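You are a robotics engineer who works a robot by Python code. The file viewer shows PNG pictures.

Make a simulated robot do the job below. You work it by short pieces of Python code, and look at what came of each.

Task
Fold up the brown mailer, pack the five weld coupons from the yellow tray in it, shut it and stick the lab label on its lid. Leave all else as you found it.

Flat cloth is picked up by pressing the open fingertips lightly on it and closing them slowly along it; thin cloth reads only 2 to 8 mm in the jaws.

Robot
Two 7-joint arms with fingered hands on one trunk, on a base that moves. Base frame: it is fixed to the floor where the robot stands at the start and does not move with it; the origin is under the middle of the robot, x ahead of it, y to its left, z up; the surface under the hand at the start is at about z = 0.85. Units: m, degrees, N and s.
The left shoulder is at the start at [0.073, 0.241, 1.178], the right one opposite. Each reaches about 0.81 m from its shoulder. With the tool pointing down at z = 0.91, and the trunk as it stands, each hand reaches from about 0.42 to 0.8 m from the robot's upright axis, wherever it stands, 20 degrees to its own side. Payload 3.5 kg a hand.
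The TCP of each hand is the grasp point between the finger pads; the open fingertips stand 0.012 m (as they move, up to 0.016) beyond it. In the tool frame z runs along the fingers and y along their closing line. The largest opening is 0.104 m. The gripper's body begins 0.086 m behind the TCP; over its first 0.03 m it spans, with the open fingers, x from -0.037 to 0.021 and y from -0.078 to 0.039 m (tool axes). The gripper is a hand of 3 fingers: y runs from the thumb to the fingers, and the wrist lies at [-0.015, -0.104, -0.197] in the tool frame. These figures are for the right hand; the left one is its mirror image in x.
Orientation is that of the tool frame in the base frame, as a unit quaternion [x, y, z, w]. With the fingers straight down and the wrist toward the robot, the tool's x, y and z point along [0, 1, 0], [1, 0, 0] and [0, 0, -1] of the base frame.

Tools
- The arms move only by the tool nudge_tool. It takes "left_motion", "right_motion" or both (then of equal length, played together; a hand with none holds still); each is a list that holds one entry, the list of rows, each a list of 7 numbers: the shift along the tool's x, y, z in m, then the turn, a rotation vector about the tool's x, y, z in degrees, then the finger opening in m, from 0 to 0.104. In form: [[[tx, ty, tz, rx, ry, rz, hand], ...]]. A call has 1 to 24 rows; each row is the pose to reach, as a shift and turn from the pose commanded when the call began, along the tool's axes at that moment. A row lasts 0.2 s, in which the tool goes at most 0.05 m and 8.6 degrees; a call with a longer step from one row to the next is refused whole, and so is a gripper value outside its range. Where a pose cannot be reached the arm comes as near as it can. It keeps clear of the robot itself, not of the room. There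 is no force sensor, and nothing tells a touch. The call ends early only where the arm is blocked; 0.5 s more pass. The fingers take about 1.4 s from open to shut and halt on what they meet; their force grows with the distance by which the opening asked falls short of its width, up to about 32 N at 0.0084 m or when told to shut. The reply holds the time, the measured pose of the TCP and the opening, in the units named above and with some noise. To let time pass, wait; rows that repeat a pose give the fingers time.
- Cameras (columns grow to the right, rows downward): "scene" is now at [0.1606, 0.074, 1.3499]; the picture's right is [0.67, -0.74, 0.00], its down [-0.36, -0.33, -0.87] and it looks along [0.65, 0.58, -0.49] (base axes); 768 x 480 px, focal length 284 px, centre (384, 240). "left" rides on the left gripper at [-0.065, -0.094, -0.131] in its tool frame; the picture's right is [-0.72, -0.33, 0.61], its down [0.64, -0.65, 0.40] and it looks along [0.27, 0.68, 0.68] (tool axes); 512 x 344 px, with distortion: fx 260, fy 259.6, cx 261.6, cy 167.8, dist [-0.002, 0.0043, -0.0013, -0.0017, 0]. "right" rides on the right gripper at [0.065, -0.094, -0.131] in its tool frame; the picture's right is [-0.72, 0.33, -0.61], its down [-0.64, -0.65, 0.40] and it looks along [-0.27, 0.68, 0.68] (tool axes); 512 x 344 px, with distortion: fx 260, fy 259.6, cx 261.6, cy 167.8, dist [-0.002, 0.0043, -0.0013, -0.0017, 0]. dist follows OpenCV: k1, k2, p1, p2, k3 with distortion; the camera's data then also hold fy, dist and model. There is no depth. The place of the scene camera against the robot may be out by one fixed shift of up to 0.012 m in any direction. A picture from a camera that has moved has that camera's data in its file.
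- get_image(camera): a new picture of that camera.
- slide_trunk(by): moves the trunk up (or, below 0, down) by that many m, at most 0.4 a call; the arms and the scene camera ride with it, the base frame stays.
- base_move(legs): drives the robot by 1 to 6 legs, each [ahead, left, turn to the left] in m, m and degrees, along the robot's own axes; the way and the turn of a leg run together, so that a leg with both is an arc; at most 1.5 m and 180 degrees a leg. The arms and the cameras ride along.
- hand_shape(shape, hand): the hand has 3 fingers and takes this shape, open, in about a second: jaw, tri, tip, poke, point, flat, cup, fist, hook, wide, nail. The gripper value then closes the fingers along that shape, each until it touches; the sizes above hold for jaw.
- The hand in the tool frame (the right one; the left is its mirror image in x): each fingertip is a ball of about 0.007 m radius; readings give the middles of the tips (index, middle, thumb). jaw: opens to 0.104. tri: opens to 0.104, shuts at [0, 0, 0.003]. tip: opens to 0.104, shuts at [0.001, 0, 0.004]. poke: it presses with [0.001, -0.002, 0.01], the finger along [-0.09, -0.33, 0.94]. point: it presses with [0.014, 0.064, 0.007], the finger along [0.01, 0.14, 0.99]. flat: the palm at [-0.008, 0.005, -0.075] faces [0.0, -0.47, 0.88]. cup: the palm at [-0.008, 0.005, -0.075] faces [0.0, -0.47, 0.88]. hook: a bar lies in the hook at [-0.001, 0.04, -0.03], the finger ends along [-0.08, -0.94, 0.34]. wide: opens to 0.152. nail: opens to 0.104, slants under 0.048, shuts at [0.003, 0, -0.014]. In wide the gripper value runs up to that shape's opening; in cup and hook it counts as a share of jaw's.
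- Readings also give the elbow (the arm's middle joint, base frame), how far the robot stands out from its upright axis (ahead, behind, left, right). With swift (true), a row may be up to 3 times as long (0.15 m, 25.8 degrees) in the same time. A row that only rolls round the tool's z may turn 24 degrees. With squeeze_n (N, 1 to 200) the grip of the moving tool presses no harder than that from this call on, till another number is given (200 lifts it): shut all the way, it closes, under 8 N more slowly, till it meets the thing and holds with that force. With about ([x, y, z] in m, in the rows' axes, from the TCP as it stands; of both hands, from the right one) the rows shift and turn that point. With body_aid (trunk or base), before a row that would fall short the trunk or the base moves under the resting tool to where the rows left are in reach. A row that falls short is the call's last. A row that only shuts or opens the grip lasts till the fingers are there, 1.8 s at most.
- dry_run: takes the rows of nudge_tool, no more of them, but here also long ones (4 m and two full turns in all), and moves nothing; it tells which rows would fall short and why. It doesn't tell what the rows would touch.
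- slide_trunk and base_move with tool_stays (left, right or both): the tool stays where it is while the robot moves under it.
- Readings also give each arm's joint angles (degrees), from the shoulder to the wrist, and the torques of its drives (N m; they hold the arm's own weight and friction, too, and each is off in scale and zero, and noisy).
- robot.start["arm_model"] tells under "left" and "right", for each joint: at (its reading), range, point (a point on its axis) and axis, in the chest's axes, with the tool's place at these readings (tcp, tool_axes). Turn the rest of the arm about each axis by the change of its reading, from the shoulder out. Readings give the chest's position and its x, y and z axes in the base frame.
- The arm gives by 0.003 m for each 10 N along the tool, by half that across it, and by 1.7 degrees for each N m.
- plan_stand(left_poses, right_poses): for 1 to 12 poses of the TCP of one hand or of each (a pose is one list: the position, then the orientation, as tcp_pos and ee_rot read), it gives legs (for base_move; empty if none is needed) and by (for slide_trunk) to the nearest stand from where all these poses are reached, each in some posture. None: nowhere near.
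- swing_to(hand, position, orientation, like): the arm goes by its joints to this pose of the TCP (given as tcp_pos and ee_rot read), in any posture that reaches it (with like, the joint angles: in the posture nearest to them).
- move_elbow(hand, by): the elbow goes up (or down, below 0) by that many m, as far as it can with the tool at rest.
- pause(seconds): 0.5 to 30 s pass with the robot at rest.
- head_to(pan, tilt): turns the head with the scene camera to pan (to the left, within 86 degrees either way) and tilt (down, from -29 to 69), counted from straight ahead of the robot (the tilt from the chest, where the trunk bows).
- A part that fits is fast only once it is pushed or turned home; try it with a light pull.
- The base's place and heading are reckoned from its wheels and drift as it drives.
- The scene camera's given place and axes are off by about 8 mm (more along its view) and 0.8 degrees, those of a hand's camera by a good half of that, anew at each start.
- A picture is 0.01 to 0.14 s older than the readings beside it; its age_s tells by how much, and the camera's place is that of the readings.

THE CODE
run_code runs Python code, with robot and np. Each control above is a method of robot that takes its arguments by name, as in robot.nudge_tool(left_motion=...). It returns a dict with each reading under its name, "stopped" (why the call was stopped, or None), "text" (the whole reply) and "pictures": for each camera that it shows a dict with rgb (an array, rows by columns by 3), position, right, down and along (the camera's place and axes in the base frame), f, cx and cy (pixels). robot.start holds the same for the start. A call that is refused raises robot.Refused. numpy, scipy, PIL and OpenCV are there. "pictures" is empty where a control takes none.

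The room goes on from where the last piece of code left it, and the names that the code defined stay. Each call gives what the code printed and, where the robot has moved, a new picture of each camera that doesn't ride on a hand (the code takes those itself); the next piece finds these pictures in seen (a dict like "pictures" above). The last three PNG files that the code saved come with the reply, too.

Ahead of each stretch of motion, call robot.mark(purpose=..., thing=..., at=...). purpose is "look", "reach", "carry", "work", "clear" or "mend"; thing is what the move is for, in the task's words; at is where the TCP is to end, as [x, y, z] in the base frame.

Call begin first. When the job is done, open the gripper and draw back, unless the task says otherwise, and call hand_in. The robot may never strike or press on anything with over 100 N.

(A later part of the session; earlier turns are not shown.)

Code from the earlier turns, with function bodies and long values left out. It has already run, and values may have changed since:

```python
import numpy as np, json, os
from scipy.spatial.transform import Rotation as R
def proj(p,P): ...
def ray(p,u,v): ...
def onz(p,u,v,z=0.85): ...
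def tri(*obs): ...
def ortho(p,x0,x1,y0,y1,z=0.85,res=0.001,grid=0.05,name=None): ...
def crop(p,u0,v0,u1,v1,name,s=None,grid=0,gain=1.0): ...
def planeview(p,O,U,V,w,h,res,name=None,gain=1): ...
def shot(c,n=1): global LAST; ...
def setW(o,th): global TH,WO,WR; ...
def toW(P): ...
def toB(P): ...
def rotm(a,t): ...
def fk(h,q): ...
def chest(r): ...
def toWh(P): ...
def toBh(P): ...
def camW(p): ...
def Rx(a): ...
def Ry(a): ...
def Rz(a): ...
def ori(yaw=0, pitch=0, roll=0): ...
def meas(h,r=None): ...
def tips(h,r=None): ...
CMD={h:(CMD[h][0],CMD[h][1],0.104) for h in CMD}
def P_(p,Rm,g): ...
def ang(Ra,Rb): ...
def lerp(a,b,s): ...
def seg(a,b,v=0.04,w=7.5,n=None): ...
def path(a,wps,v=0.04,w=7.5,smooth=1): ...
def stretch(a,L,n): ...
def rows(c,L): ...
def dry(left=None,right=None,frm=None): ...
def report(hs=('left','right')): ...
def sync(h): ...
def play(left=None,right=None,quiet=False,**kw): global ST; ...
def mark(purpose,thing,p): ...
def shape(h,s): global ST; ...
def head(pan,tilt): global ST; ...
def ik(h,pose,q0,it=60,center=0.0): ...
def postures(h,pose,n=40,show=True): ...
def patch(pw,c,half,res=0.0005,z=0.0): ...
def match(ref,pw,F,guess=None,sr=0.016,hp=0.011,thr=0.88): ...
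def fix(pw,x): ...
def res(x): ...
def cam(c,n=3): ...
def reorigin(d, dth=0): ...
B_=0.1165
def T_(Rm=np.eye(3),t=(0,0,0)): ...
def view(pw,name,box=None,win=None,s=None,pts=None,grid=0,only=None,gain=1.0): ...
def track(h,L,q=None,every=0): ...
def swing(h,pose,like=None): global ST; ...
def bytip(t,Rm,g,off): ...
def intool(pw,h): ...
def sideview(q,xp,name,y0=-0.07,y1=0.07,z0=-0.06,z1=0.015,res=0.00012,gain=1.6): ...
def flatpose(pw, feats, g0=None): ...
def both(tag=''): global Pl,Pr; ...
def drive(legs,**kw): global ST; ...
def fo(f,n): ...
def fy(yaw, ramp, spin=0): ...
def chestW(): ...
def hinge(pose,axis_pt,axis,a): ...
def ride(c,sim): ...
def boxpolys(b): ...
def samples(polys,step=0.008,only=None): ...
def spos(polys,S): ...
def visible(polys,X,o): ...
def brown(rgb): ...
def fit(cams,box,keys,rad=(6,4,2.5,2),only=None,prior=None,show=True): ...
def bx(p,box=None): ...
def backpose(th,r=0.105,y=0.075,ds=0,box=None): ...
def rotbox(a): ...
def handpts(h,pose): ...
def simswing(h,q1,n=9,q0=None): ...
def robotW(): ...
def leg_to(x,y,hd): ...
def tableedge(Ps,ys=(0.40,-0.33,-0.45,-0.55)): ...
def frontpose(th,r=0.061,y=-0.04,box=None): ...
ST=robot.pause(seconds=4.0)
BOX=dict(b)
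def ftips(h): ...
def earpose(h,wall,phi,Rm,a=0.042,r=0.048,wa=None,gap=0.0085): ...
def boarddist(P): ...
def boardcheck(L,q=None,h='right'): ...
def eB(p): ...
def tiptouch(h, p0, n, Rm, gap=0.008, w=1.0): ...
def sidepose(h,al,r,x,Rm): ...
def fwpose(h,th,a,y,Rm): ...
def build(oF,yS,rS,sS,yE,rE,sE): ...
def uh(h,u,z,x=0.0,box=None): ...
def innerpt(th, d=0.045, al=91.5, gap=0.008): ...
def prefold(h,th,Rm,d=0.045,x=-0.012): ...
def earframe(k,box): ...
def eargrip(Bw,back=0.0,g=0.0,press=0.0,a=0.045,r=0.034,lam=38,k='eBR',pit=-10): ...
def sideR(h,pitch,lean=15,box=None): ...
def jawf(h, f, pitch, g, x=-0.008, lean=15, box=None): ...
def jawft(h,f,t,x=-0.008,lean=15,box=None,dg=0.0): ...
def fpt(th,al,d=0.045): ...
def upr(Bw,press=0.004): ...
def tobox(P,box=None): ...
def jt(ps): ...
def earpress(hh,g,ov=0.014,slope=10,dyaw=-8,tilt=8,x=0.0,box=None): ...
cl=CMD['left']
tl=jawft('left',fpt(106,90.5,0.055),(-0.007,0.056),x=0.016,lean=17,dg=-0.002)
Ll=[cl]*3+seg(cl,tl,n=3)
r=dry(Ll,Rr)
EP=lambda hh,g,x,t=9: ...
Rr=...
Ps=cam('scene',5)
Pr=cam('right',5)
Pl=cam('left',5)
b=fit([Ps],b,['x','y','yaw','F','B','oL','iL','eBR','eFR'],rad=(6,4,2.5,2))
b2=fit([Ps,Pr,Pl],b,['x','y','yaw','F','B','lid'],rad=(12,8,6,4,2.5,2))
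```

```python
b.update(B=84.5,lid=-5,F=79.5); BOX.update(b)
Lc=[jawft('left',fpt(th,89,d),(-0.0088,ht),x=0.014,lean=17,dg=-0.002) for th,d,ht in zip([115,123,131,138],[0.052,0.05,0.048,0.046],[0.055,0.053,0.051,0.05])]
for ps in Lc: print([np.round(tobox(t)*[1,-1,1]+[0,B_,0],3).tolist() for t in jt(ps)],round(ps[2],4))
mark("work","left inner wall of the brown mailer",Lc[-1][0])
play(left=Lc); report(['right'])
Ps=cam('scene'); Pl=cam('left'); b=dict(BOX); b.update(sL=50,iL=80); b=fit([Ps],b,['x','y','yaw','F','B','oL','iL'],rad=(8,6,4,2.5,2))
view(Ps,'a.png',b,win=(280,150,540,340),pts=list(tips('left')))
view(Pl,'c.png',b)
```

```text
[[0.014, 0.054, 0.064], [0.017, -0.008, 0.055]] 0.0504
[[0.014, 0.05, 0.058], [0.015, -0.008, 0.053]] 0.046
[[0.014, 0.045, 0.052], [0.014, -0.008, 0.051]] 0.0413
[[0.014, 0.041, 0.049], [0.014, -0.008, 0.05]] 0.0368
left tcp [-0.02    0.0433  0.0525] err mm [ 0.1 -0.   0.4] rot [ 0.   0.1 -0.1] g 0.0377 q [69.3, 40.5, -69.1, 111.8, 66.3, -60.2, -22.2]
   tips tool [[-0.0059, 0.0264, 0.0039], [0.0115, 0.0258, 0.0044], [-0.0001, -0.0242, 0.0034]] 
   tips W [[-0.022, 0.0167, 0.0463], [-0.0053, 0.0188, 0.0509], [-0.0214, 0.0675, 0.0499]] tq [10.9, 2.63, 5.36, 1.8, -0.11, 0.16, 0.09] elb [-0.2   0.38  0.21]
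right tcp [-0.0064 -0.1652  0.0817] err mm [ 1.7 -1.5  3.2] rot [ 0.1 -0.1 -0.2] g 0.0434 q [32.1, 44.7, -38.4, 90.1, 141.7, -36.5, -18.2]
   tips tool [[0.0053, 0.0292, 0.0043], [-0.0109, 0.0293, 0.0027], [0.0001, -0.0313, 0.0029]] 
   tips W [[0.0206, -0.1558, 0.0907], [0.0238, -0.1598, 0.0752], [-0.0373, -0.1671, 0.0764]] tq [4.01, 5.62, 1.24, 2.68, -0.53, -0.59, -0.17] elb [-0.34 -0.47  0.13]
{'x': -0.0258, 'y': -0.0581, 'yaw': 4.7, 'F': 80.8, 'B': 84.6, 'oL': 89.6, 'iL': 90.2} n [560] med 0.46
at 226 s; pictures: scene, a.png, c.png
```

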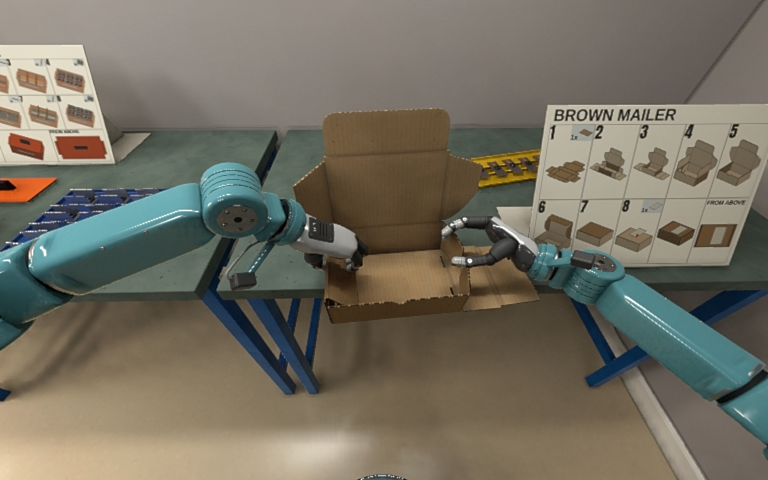

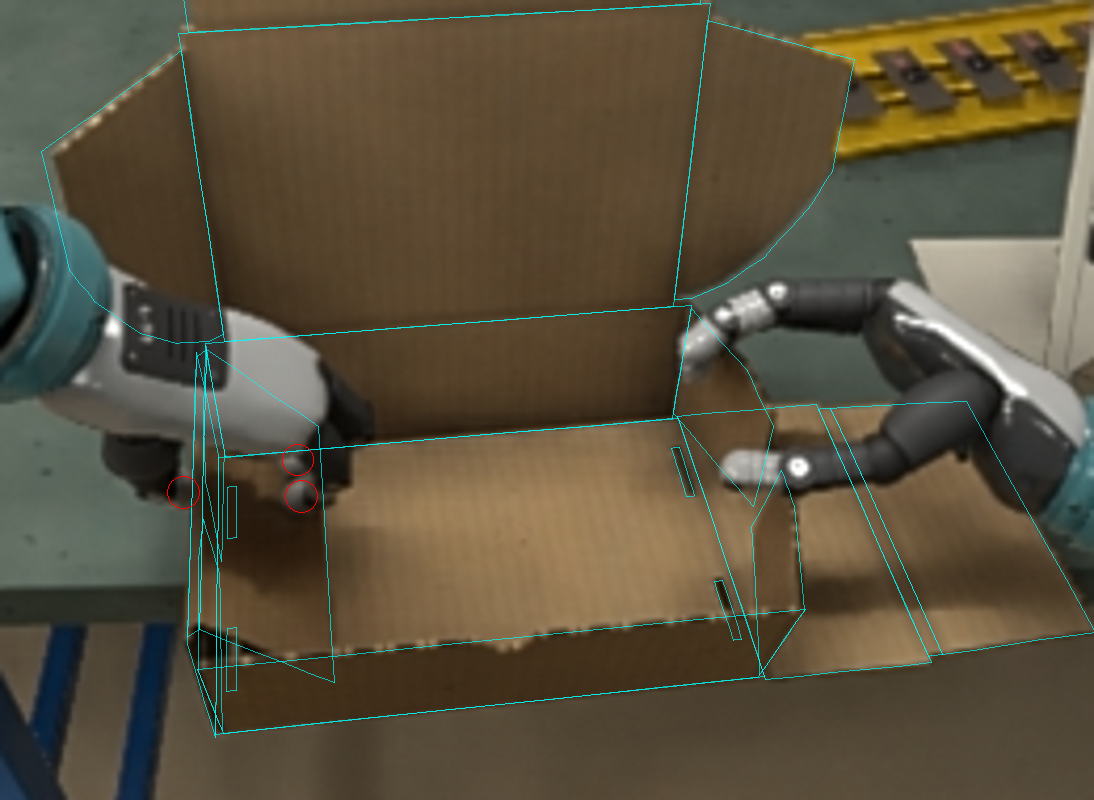

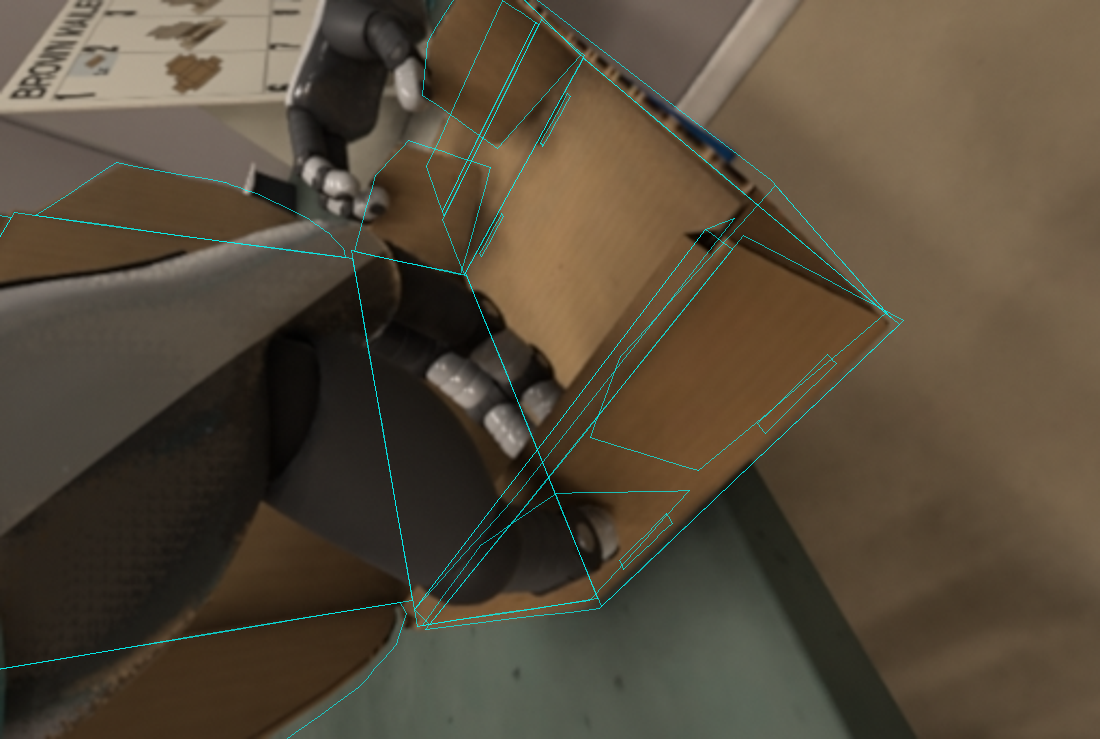

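```python
BOX.update(b)
Lc=[jawft('left',fpt(th,89.5,d),(-0.0082,ht),x=x,lean=15,dg=-0.002) for th,d,ht,x in zip([146,153,160,167],[0.045,0.044,0.043,0.042],[0.049,0.048,0.046,0.044],[0.014,0.013,0.012,0.011])]
for ps in Lc: print([np.round(tobox(t)*[1,-1,1]+[0,B_,0],3).tolist() for t in jt(ps)],round(ps[2],4))
play(left=Lc); report(['right'])
Ps=cam('scene'); Pl=cam('left'); b=dict(BOX); b.update(sL=62,iL=102); b=fit([Ps],b,['x','y','yaw','F','B','oL','iL'],rad=(6,4,2.5,2))
view(Ps,'a.png',b,win=(280,150,540,340),pts=list(tips('left')))
view(Pl,'c.png',b); print(np.round(tobox(tips('left'),b)*[1,-1,1]+[0,B_,0],4))
```

```text
[[0.014, 0.037, 0.044], [0.013, -0.007, 0.049]] 0.0322
[[0.013, 0.032, 0.041], [0.011, -0.007, 0.048]] 0.028
[[0.012, 0.027, 0.038], [0.01, -0.007, 0.046]] 0.0234
[[0.011, 0.022, 0.036], [0.009, -0.007, 0.044]] 0.0186
left tcp [-0.0247  0.0467  0.0475] err mm [ 0.9 -3.7  4.6] rot [-0.8 -0.3 -0.3] g 0.0283 q [74.1, 34.6, -73.0, 109.7, 63.0, -72.6, -15.2]
   tips tool [[-0.0057, 0.0215, 0.0041], [0.011, 0.0197, 0.0033], [0.0009, -0.02, 0.0032]] 
   tips W [[-0.0262, 0.0266, 0.0373], [-0.0106, 0.0294, 0.0428], [-0.0259, 0.0669, 0.0493]] tq [7.25, 3.43, 1.92, 0.39, 0.15, -1.28, -0.07] elb [-0.18  0.35  0.23]
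right tcp [-0.006  -0.1657  0.081 ] err mm [ 2.1 -2.   2.5] rot [ 0.1  0.1 -0.1] g 0.0435 q [32.1, 44.7, -38.4, 90.0, 141.7, -36.5, -18.2]
   tips tool [[0.0053, 0.0292, 0.0043], [-0.0113, 0.0305, 0.0038], [0.0, -0.0298, 0.0031]] 
   tips W [[0.021, -0.1562, 0.0899], [0.0252, -0.159, 0.074], [-0.0355, -0.1673, 0.0759]] tq [4.7, 5.08, 2.17, 2.94, -0.35, -0.47, -0.24] elb [-0.34 -0.47  0.13]
{'x': -0.028, 'y': -0.0566, 'yaw': 5.2, 'F': 81.9, 'B': 85.4, 'oL': 89.8, 'iL': 88.8} n [553] med 0.45
[[ 0.0094  0.0338  0.0373]
 [ 0.0252  0.0324  0.0428]
 [ 0.0133 -0.0063  0.0493]]
at 227 s; pictures: scene, a.png, c.png
```

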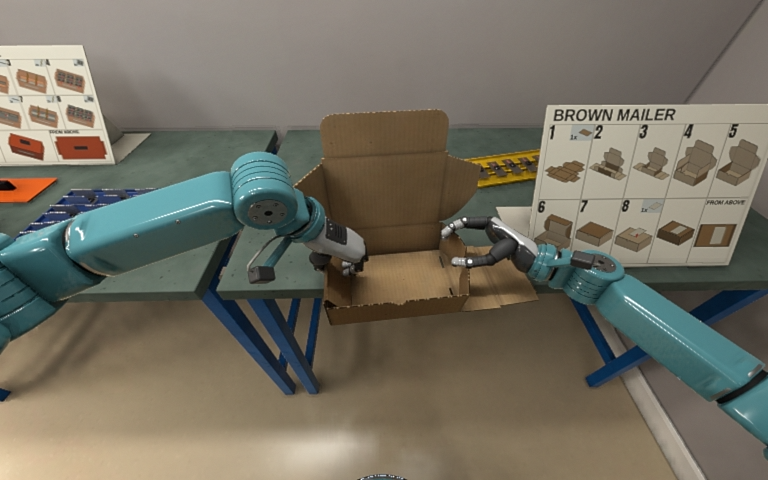

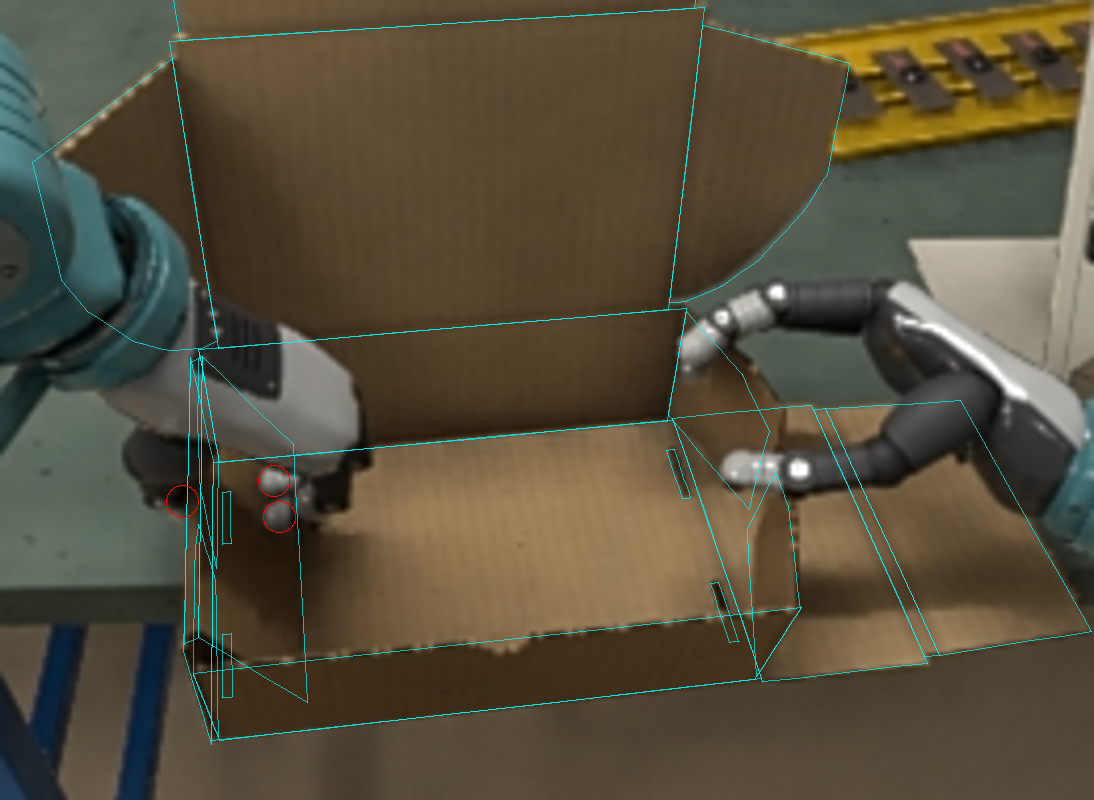

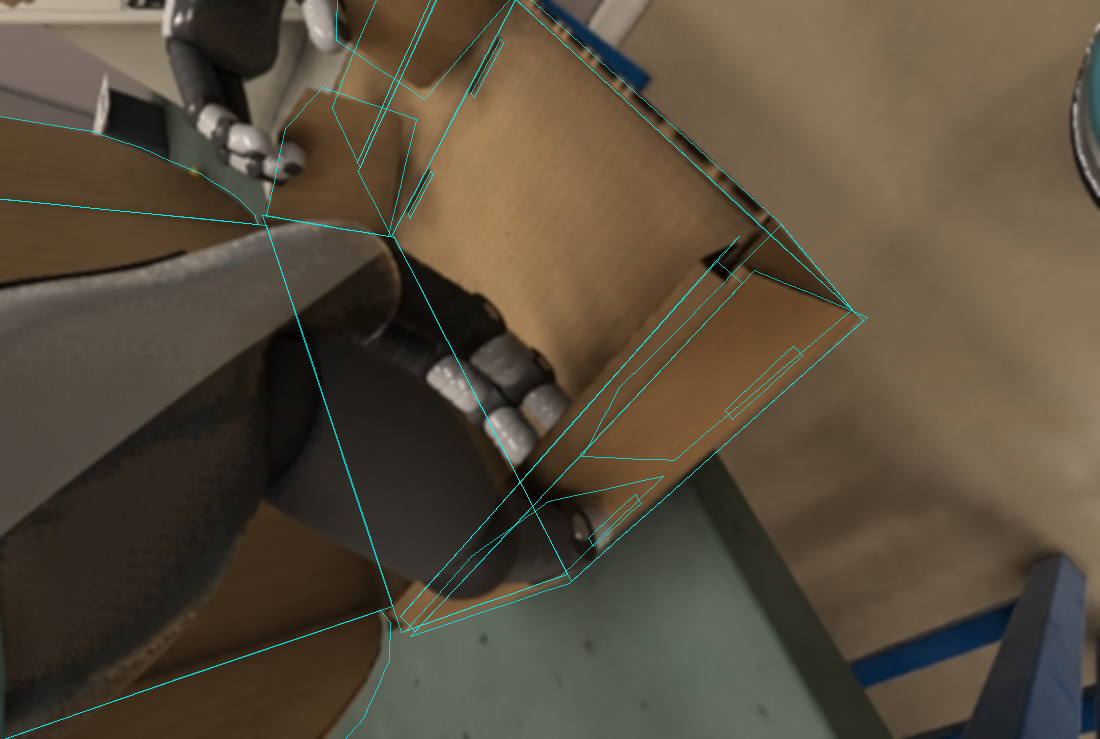

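```python
BOX.update(b)
NB=dict(BOX); NB.update(x=0.0,y=-0.028,yaw=1.0)
def carry(pose,b0,b1):
    M=Rz(b1['yaw']-b0['yaw']); return (M@(pose[0]-[b0['x'],b0['y'],0])+[b1['x'],b1['y'],0],M@pose[1],pose[2])
m=meas('left'); cl=CMD['left']; l0=lerp(cl,(m[0],m[1],cl[2]),0.9)
l1=carry(l0,BOX,NB)
Ll=seg(cl,l0,n=3)+[lerp(l0,l1,k) for k in(0.1,0.3,0.55,0.8,0.95,1)]
def wpose(x,y,hh,g,tilt=16,slope=4,box=None):
    p=earpress(hh,g,ov=y+0.123,slope=slope,dyaw=0,tilt=tilt,x=x,box=box); return p
c=CMD['right']; r1=(c[0]+[-0.001,-0.004,0.017],c[1],c[2])
Rr=seg(c,r1,n=2)+seg(r1,wpose(-0.03,-0.142,0.09,0.07,box=NB),n=7)
Rr[2]=(Rr[2][0]+[-0.003,-0.008,0.002],)+Rr[2][1:]
for i in range(3,7): Rr[i]=(Rr[i][0]+[0,-0.008,0.004],)+Rr[i][1:]
for ps in Rr: print(np.round(ps[0],3),ps[2])
track('right',Rr); track('left',Ll); boardcheck(Rr); r=dry(Ll,Rr)
if 'every row' in r['text']:
    mark("mend","brown mailer",Ll[-1][0])
    play(left=Ll,right=Rr); shape('right','wide'); report(['right'])
    Ps=cam('scene'); Pr=cam('right'); b=dict(NB); b['B']=82; b=fit([Ps],b,['x','y','yaw','F','B','oL','iL','eBR','eFR'],rad=(10,8,6,4,2.5,2))
    view(Ps,'a.png',b,win=(260,130,540,340),pts=list(tips('right')))
    view(Pr,'b.png',b,pts=list(tips('right'))); print(np.round(tobox(tips('right'),b),4))
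```

```text
[-0.009 -0.166  0.087] 0.044
[-0.009 -0.168  0.096] 0.044
[-0.015 -0.176  0.097] 0.047714285714285716
[-0.014 -0.177  0.098] 0.05142857142857143
[-0.017 -0.177  0.097] 0.055142857142857146
[-0.02  -0.177  0.096] 0.05885714285714286
[-0.022 -0.178  0.096] 0.06257142857142858
[-0.025 -0.17   0.091] 0.0662857142857143
[-0.028 -0.171  0.09 ] 0.07
right end [ 19  41 -27  95 147 -35 -31] worst 0.0001 margin 16.7 elb [-0.38 -0.46  0.1 ] wr [-0.12 -0.37  0.06]
left end [ 75  37 -72 102  70 -70 -29] worst 0.0001 margin 34.4 elb [-0.18  0.36  0.23] wr [-0.03  0.13  0.26]
board clearance wrist,forearm,hand,cam [0.121 0.121 0.071 0.171]
every row is in reach
left fingertips at the last pose, as now bent (base frame): [[0.147, 0.63, 0.887], [0.162, 0.637, 0.893], [0.136, 0.668, 0.899]]
right fingertips at the last pose, as now bent (base frame): [[0.222, 0.422, 0.954], [0.228, 0.423, 0.938], [0.173, 0.398, 0.932]]
left tcp [0.0114 0.0754 0.0473] err mm [0.6 0.3 0.3] rot [-0.7 -0.   0. ] g 0.0242 q [74.8, 36.6, -71.0, 101.6, 70.4, -69.5, -29.9]
   tips tool [[-0.0061, 0.019, 0.0032], [0.0107, 0.0192, 0.0027], [0.0005, -0.0187, 0.0018]] 
   tips W [[0.0077, 0.0576, 0.0386], [0.0238, 0.0575, 0.0434], [0.0111, 0.0941, 0.0498]] tq [11.66, 1.76, 4.67, 1.08, -0.41, -0.13, -0.03] elb [-0.19  0.37  0.23]
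right tcp [-0.0267 -0.1703  0.0898] err mm [ 0.8  0.2 -0.2] rot [-0.2 -0.1 -0.2] g 0.0695 q [17.5, 38.8, -23.4, 95.5, 141.9, -36.2, -26.7]
   tips tool [[0.0066, 0.0406, 0.0033], [-0.0108, 0.0424, 0.0034], [-0.0002, -0.0427, 0.0035]] 
   tips W [[0.0105, -0.1652, 0.1071], [0.017, -0.1662, 0.0909], [-0.0677, -0.1682, 0.0776]] tq [6.04, 4.19, 3.77, 5.67, 0.54, -0.29, 0.03] elb [-0.39 -0.45  0.09]
right tcp [-0.0266 -0.1703  0.0898] err mm [ 0.9  0.2 -0.2] rot [-0.2 -0.1 -0.2] g 0.1464 q [17.6, 38.8, -23.4, 95.5, 141.9, -36.3, -26.6]
   tips tool [[0.0064, 0.0811, -0.0136], [-0.0103, 0.0783, -0.0107], [0.0002, -0.0826, -0.0135]] 
   tips W [[0.0497, -0.1808, 0.1193], [0.0516, -0.1791, 0.1023], [-0.1058, -0.1865, 0.0682]] tq [5.97, 4.9, 3.83, 5.88, 0.47, -0.26, -0.03] elb [-0.39 -0.45  0.09]
{'x': -0.0031, 'y': -0.0294, 'yaw': -1.0, 'F': 82.5, 'B': 85.5, 'oL': 89.6, 'iL': 88.0, 'eBR': 63.7, 'eFR': 69.1} n [563] med 0.48
[[ 0.0555 -0.1505  0.1193]
 [ 0.0574 -0.1488  0.1023]
 [-0.0999 -0.1588  0.0682]]
at 230 s; pictures: scene, a.png, b.png
```

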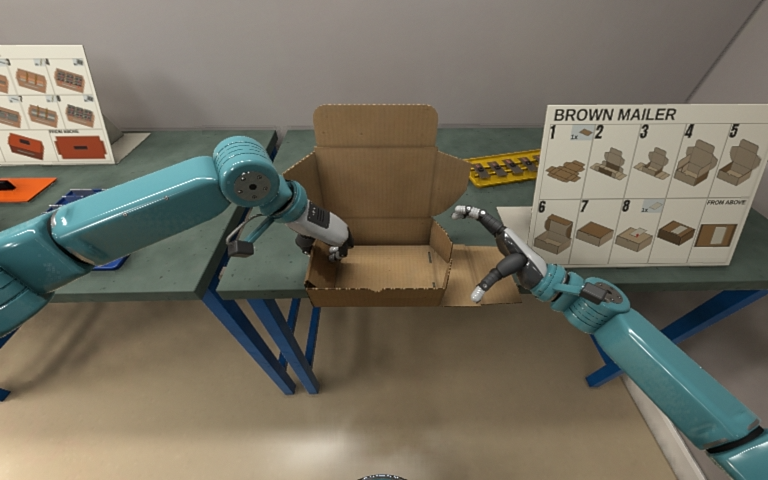

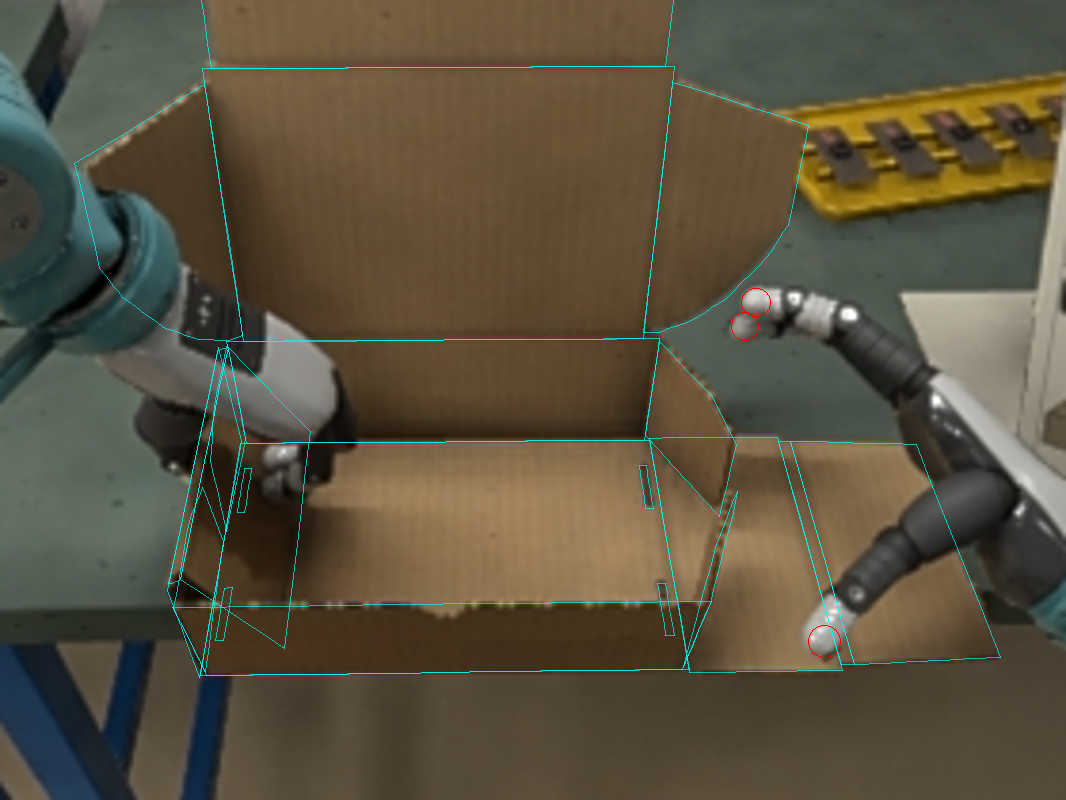

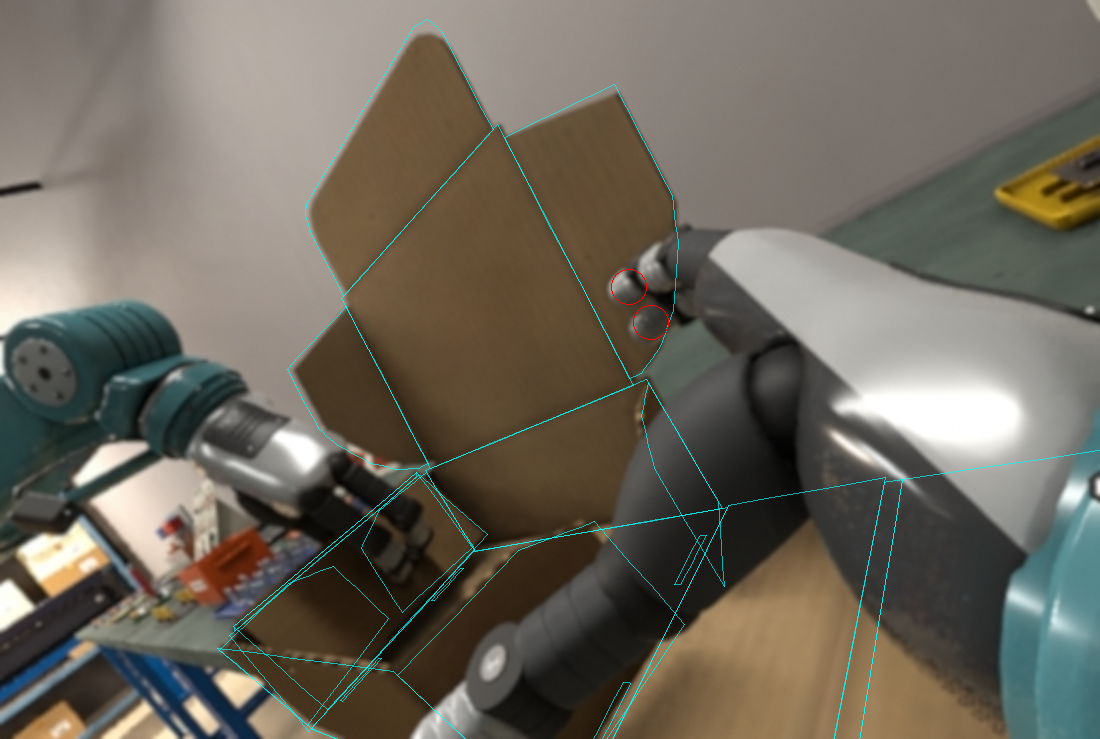

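```python
BOX.update(b)
E1=wpose(-0.031,-0.103,0.079,0.126,tilt=17,slope=1)
Rr=seg(CMD['right'],wpose(-0.031,-0.125,0.083,0.134,tilt=17,slope=2),n=3)+seg(wpose(-0.031,-0.125,0.083,0.134,tilt=17,slope=2),E1,n=2)+[E1]
r=dry(None,Rr)
if 'every row' in r['text']:
    mark("reach","front and back wall of the brown mailer",E1[0])
    play(right=Rr)
    Ps=cam('scene'); Pr=cam('right'); Pl=cam('left'); b=fit([Ps],BOX,['x','y','yaw','F','B','eBR','eFR'],rad=(4,2.5,2))
    view(Ps,'a.png',b,win=(380,180,520,320),pts=list(tips('right')))
    view(Pr,'b.png',b,pts=list(tips('right'))); view(Pl,'c.png',b,win=(60,0,330,180),pts=list(tips('right'))); print(np.round(tobox(tips('right'),b),4))
```

```text
every row is in reach
right fingertips at the last pose, as now bent (base frame): [[0.253, 0.455, 0.959], [0.255, 0.459, 0.942], [0.11, 0.399, 0.905]]
right tcp [-0.0346 -0.1306  0.0789] err mm [ 1.3  1.3 -0.1] rot [-0.2 -0.2 -0.1] g 0.1033 q [14.3, 31.6, -23.5, 96.7, 140.0, -33.3, -31.0]
   tips tool [[0.0058, 0.0566, 0.0033], [-0.0107, 0.0588, 0.004], [0.0, -0.0595, 0.0004]] 
   tips W [[0.0178, -0.1278, 0.1011], [0.0248, -0.1275, 0.086], [-0.0914, -0.1295, 0.0613]] tq [5.25, 3.49, 3.29, 5.93, 0.52, -0.33, 0.1] elb [-0.4  -0.42  0.07]
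{'x': 0.0001, 'y': -0.029, 'yaw': 0.5, 'F': 82.5, 'B': 85.6, 'eBR': 64.0, 'eFR': 67.8} n [531] med 0.46
[[ 0.0168 -0.0989  0.1011]
 [ 0.0238 -0.0987  0.086 ]
 [-0.0925 -0.0997  0.0613]]
at 232 s; pictures: scene, a.png, b.png, c.png
```

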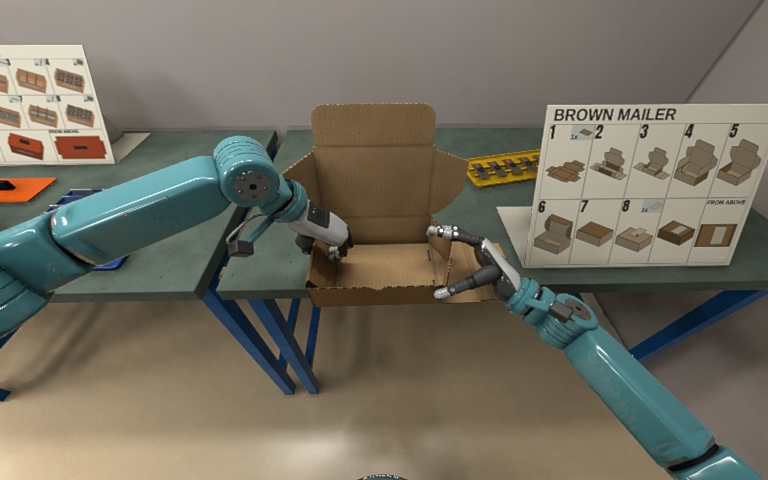

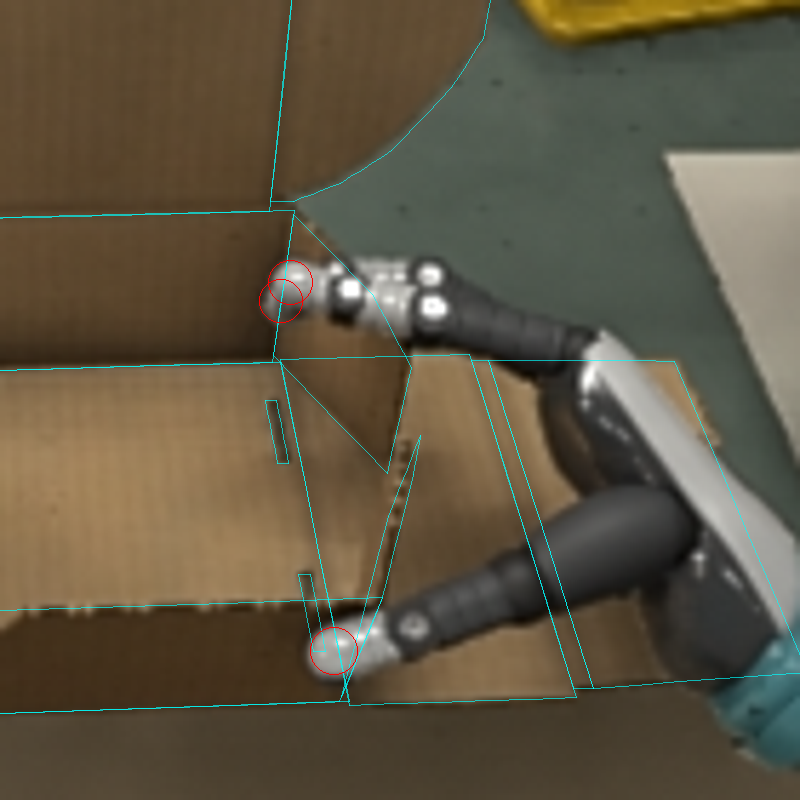

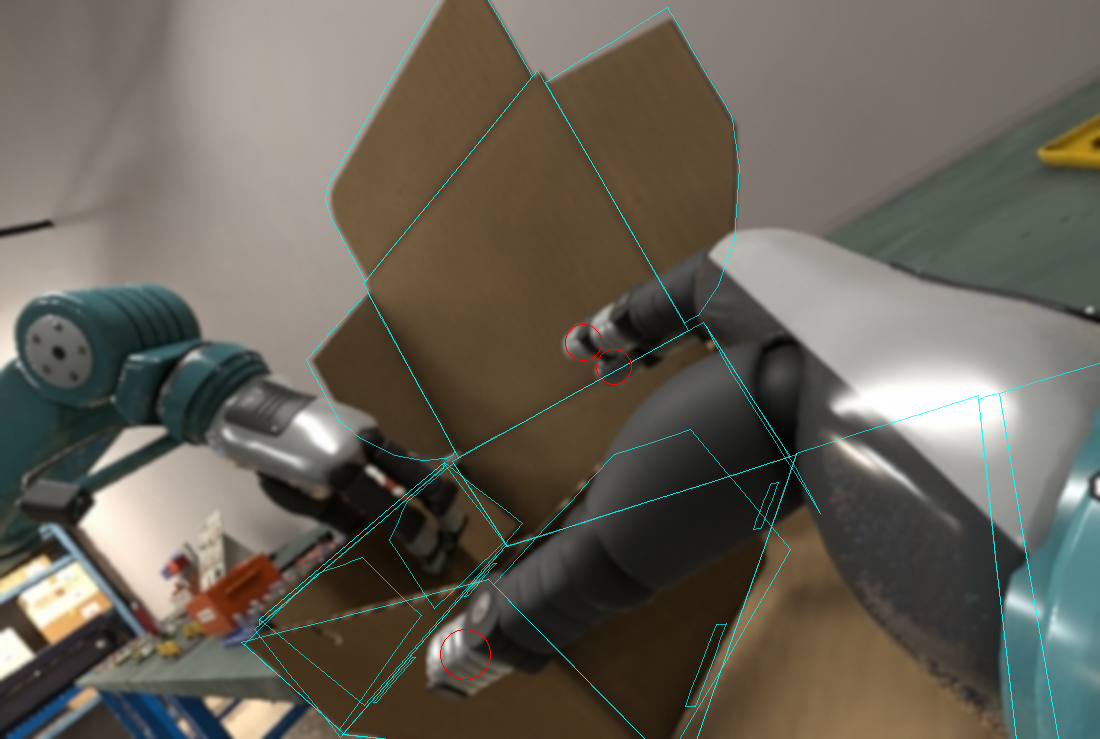

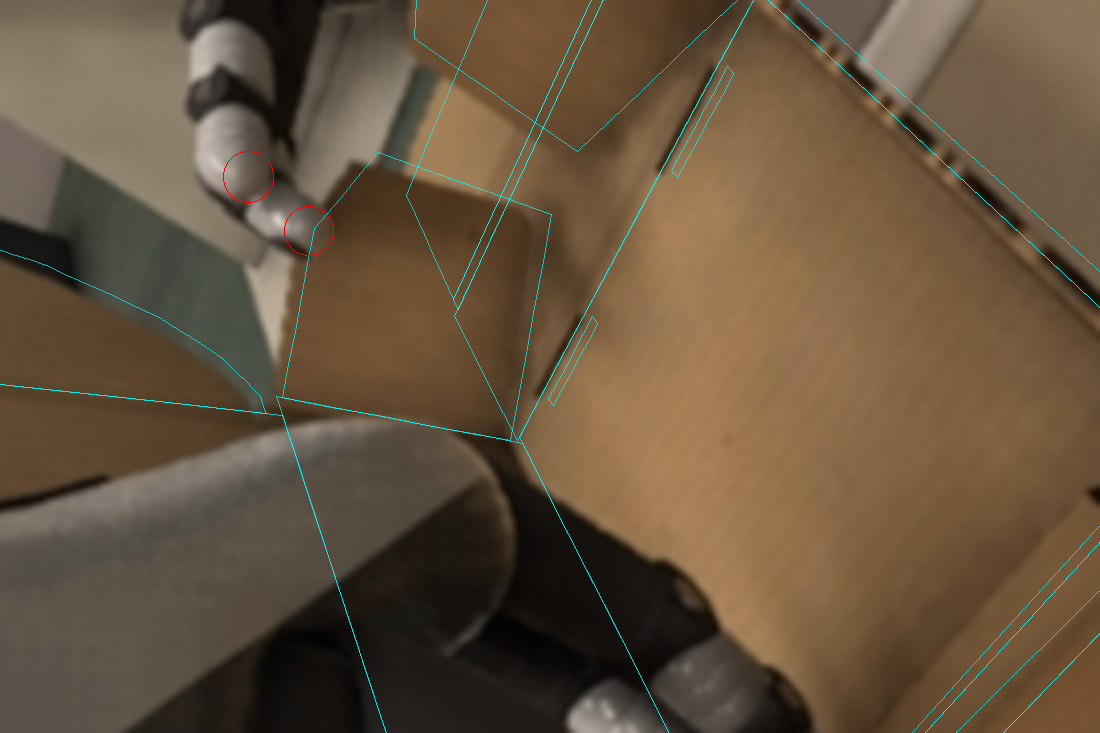

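```python
def rows(c,L):
    return [[*map(float,c[1].T@(p-c[0])),*map(float,np.degrees(R.from_matrix(c[1].T@Rm).as_rotvec())),float(np.clip(g,0,0.152))] for p,Rm,g in L]
c=CMD['right']; c=(c[0],c[1],0.104); CMD['right']=c; yt=c[1][:,1]
def W2(dy,dz,g): return (c[0]+dy*yt+[0,0,dz],c[1],g)
Rr=[W2(0.004,0.001,0.113),W2(0.0085,0.0,0.121),W2(0.0085,-0.005,0.121),W2(0.0085,-0.010,0.121),W2(0.0085,-0.0125,0.121),W2(0.0085,-0.0125,0.121),W2(0.0085,-0.0125,0.121),W2(0.0085,-0.0135,0.116),W2(0.0085,-0.0145,0.111),W2(0.0085,-0.015,0.106),W2(0.0085,-0.015,0.106)]
cl=CMD['left']; yl=cl[1][:,1]
Ll=[cl]*4+[(cl[0]+0.001*yl,cl[1],0.025),(cl[0]+0.0035*yl,cl[1],0.032)]
mark("work","front and back wall of the brown mailer",Rr[-1][0])
play(left=Ll,right=Rr)
Ps=cam('scene'); Pr=cam('right'); Pl=cam('left'); b.update(F=88,B=88); b=fit([Ps],b,['x','y','yaw','F','B','eBR','eFR','iL'],rad=(6,4,2.5,2))
view(Ps,'a.png',b,win=(280,150,520,330),pts=list(tips('right')))
view(Pr,'b.png',b,pts=list(tips('right'))); view(Pl,'c.png',b,pts=list(tips('right'))); print(np.round(tobox(tips('right'),b),4))
```

```text
left tcp [0.0123 0.0722 0.0452] err mm [ 1.2  0.4 -1. ] rot [-0.3 -0.1 -0. ] g 0.0301 q [74.9, 35.8, -71.4, 101.2, 69.7, -69.9, -29.4]
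   tips tool [[-0.0062, 0.0217, 0.0038], [0.0106, 0.0208, 0.0035], [0.0, -0.0225, 0.0033]] 
   tips W [[0.0088, 0.0519, 0.0352], [0.0248, 0.0529, 0.0401], [0.0115, 0.0948, 0.0471]] tq [11.91, 1.38, 5.17, 1.25, -0.03, 0.26, 0.01] elb [-0.18  0.36  0.23]
right tcp [-0.0256 -0.1322  0.0673] err mm [ 2.2 -0.3  0.8] rot [-0.1 -0.3  0.1] g 0.1034 q [15.4, 29.5, -23.1, 92.4, 139.7, -36.0, -32.6]
   tips tool [[0.0058, 0.0566, 0.0033], [-0.0107, 0.0588, 0.004], [-0.0004, -0.0613, 0.0004]] 
   tips W [[0.0268, -0.1293, 0.0896], [0.0338, -0.129, 0.0745], [-0.084, -0.1312, 0.0486]] tq [5.4, 3.63, 2.93, 5.81, 0.43, -0.21, 0.1] elb [-0.39 -0.41  0.06]
{'x': 0.0043, 'y': -0.0316, 'yaw': 2.5, 'F': 82.2, 'B': 89.1, 'eBR': 70.3, 'eFR': 70.2, 'iL': 87.0} n [512] med 0.42
[[ 0.0183 -0.0985  0.0896]
 [ 0.0253 -0.0985  0.0745]
 [-0.0924 -0.0957  0.0486]]
at 235 s; pictures: scene, a.png, b.png, c.png
```

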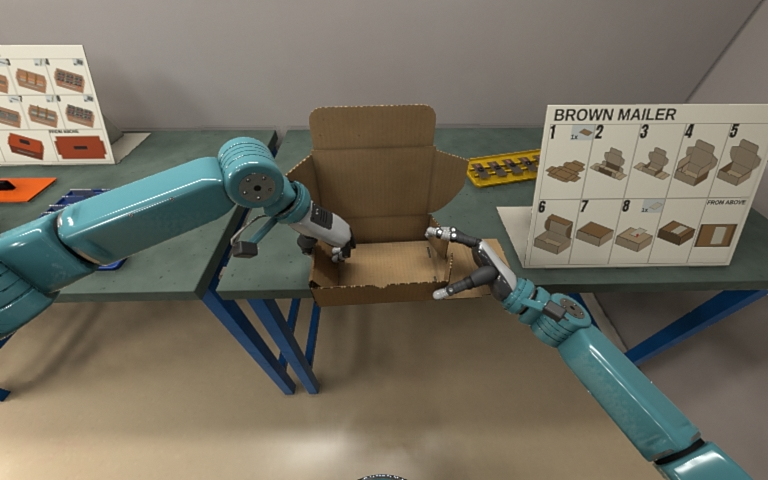

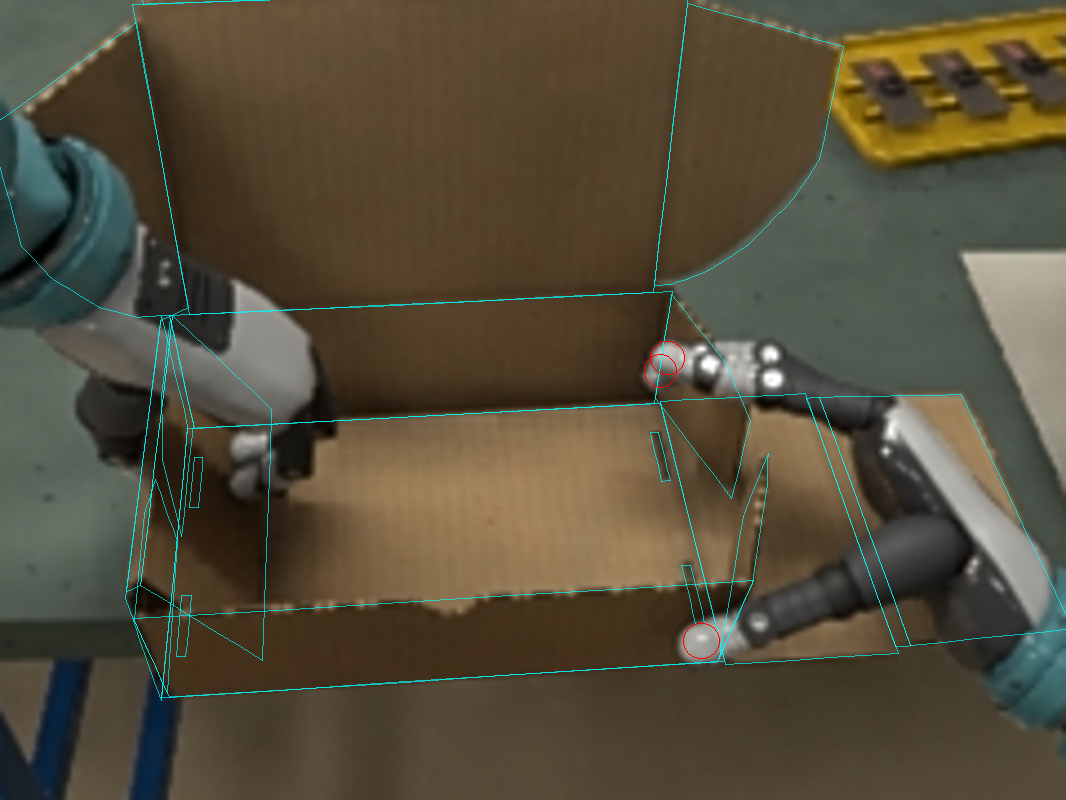

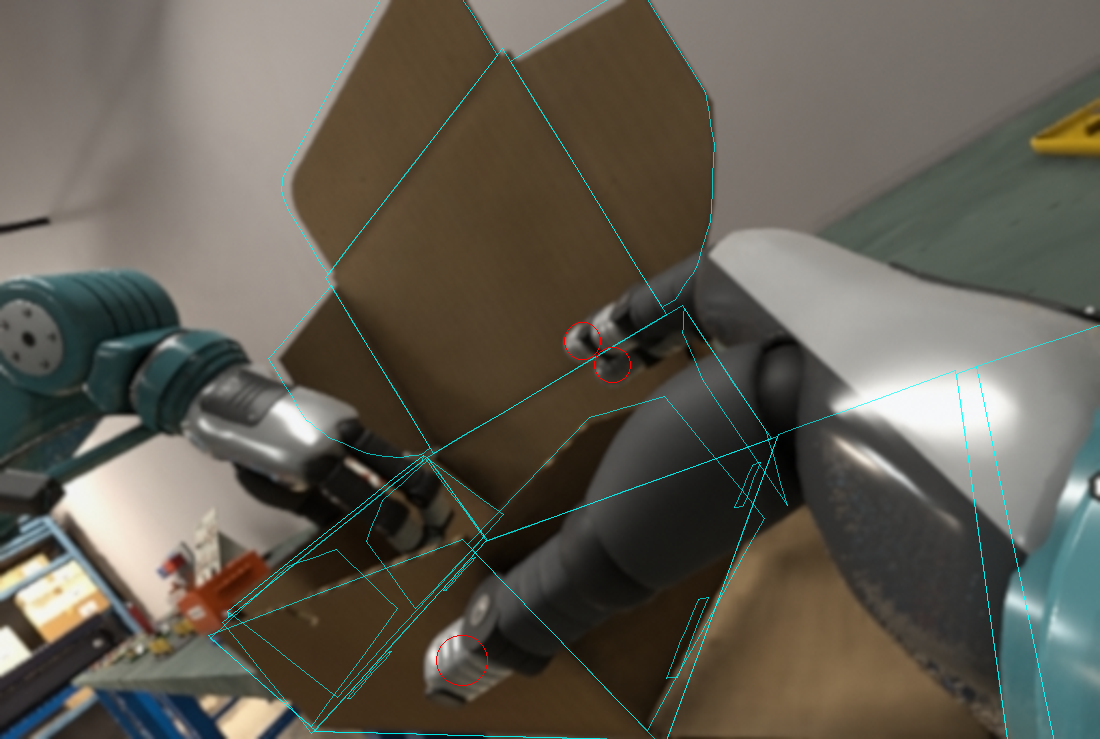

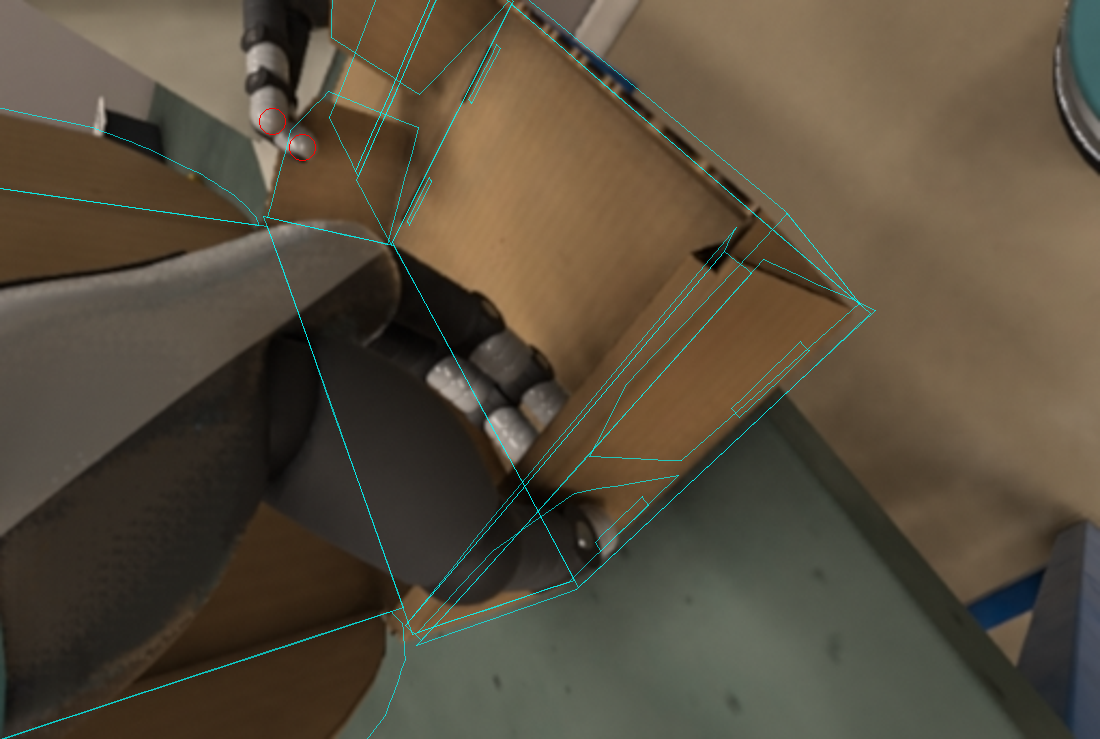

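```python
c=CMD['right']; yt=c[1][:,1]
Rr=[W2(0.003,0.003,0.114),W2(0.0075,0.002,0.123),W2(0.0075,-0.002,0.123),W2(0.0075,-0.0065,0.123)]
cl=CMD['left']; Ll=[(cl[0]+0.0025*yl+[0,0,0.002],cl[1],0.037)]
play(left=Ll,right=Rr)
Ps=cam('scene'); b=fit([Ps],b,['x','y','yaw','F','B','eBR','eFR','iL'],rad=(6,4,2.5,2)); print(np.round(tobox(tips('right'),b),4))
view(Ps,'b.png',b,win=(280,150,520,330),pts=list(tips('right')))
if ST['right_gripper_width']>0.113:
    play(right=[W2(0.0075,-0.007,0.117),W2(0.0075,-0.007,0.112),W2(0.0075,-0.007,0.107),W2(0.0075,-0.007,0.107)])
    Ps=cam('scene'); Pr=cam('right'); b['F']=86; b=fit([Ps],b,['x','y','yaw','F','B','eBR','eFR','iL'],rad=(6,4,2.5,2)); print(np.round(tobox(tips('right'),b),4))
    view(Ps,'a.png',b,win=(280,150,520,330),pts=list(tips('right'))); view(Pr,'c.png',b,pts=list(tips('right')))
```

```text
left tcp [0.0111 0.068  0.047 ] err mm [-0.2 -1.3 -0.7] rot [-0.3 -0.1 -0. ] g 0.0364 q [75.1, 35.5, -71.4, 101.2, 69.6, -70.1, -29.1]
   tips tool [[-0.0061, 0.0249, 0.0025], [0.0116, 0.0247, 0.004], [0.0002, -0.0246, 0.0028]] 
   tips W [[0.0076, 0.0443, 0.0375], [0.025, 0.045, 0.0408], [0.0103, 0.0926, 0.0499]] tq [11.82, 1.65, 5.27, 1.64, -0.08, 0.21, 0.01] elb [-0.18  0.36  0.23]
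right tcp [-0.0198 -0.1326  0.0648] err mm [ 0.8 -0.6  2.6] rot [-0.3 -0.8 -0.1] g 0.1204 q [16.6, 28.3, -22.9, 90.0, 139.4, -37.2, -33.3]
   tips tool [[0.0064, 0.0671, -0.0011], [-0.01, 0.072, -0.0038], [-0.0001, -0.0702, -0.0042]] 
   tips W [[0.0421, -0.1342, 0.0914], [0.0517, -0.1374, 0.0773], [-0.0867, -0.136, 0.0434]] tq [3.92, 2.66, 1.56, 4.56, 0.06, 0.05, 0.11] elb [-0.39 -0.4   0.06]
{'x': 0.0043, 'y': -0.0317, 'yaw': 2.8, 'F': 81.7, 'B': 86.6, 'eBR': 56.2, 'eFR': 73.1, 'iL': 82.0} n [522] med 0.43
[[ 0.0327 -0.1043  0.0914]
 [ 0.0422 -0.108   0.0773]
 [-0.096  -0.0997  0.0434]]
right tcp [-0.0199 -0.1318  0.0611] err mm [ 0.7  0.2 -0.6] rot [-0.1 -0.1 -0.1] g 0.105 q [16.6, 28.4, -23.1, 89.8, 139.5, -37.2, -32.9]
   tips tool [[0.0061, 0.0596, 0.0021], [-0.0111, 0.0594, 0.0034], [-0.0004, -0.0612, 0.0014]] 
   tips W [[0.0353, -0.1303, 0.0844], [0.0402, -0.1294, 0.0679], [-0.0782, -0.1297, 0.0427]] tq [5.66, 2.95, 2.77, 6.39, 0.5, -0.39, 0.01] elb [-0.39 -0.4   0.06]
{'x': 0.0175, 'y': -0.031, 'yaw': 9.2, 'F': 82.0, 'B': 85.8, 'eBR': 58.9, 'eFR': 60.7, 'iL': 74.2} n [467] med 0.35
[[ 0.0018 -0.1008  0.0844]
 [ 0.0068 -0.1007  0.0679]
 [-0.1102 -0.0821  0.0427]]
at 239 s; pictures: scene, b.png, a.png, c.png
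```

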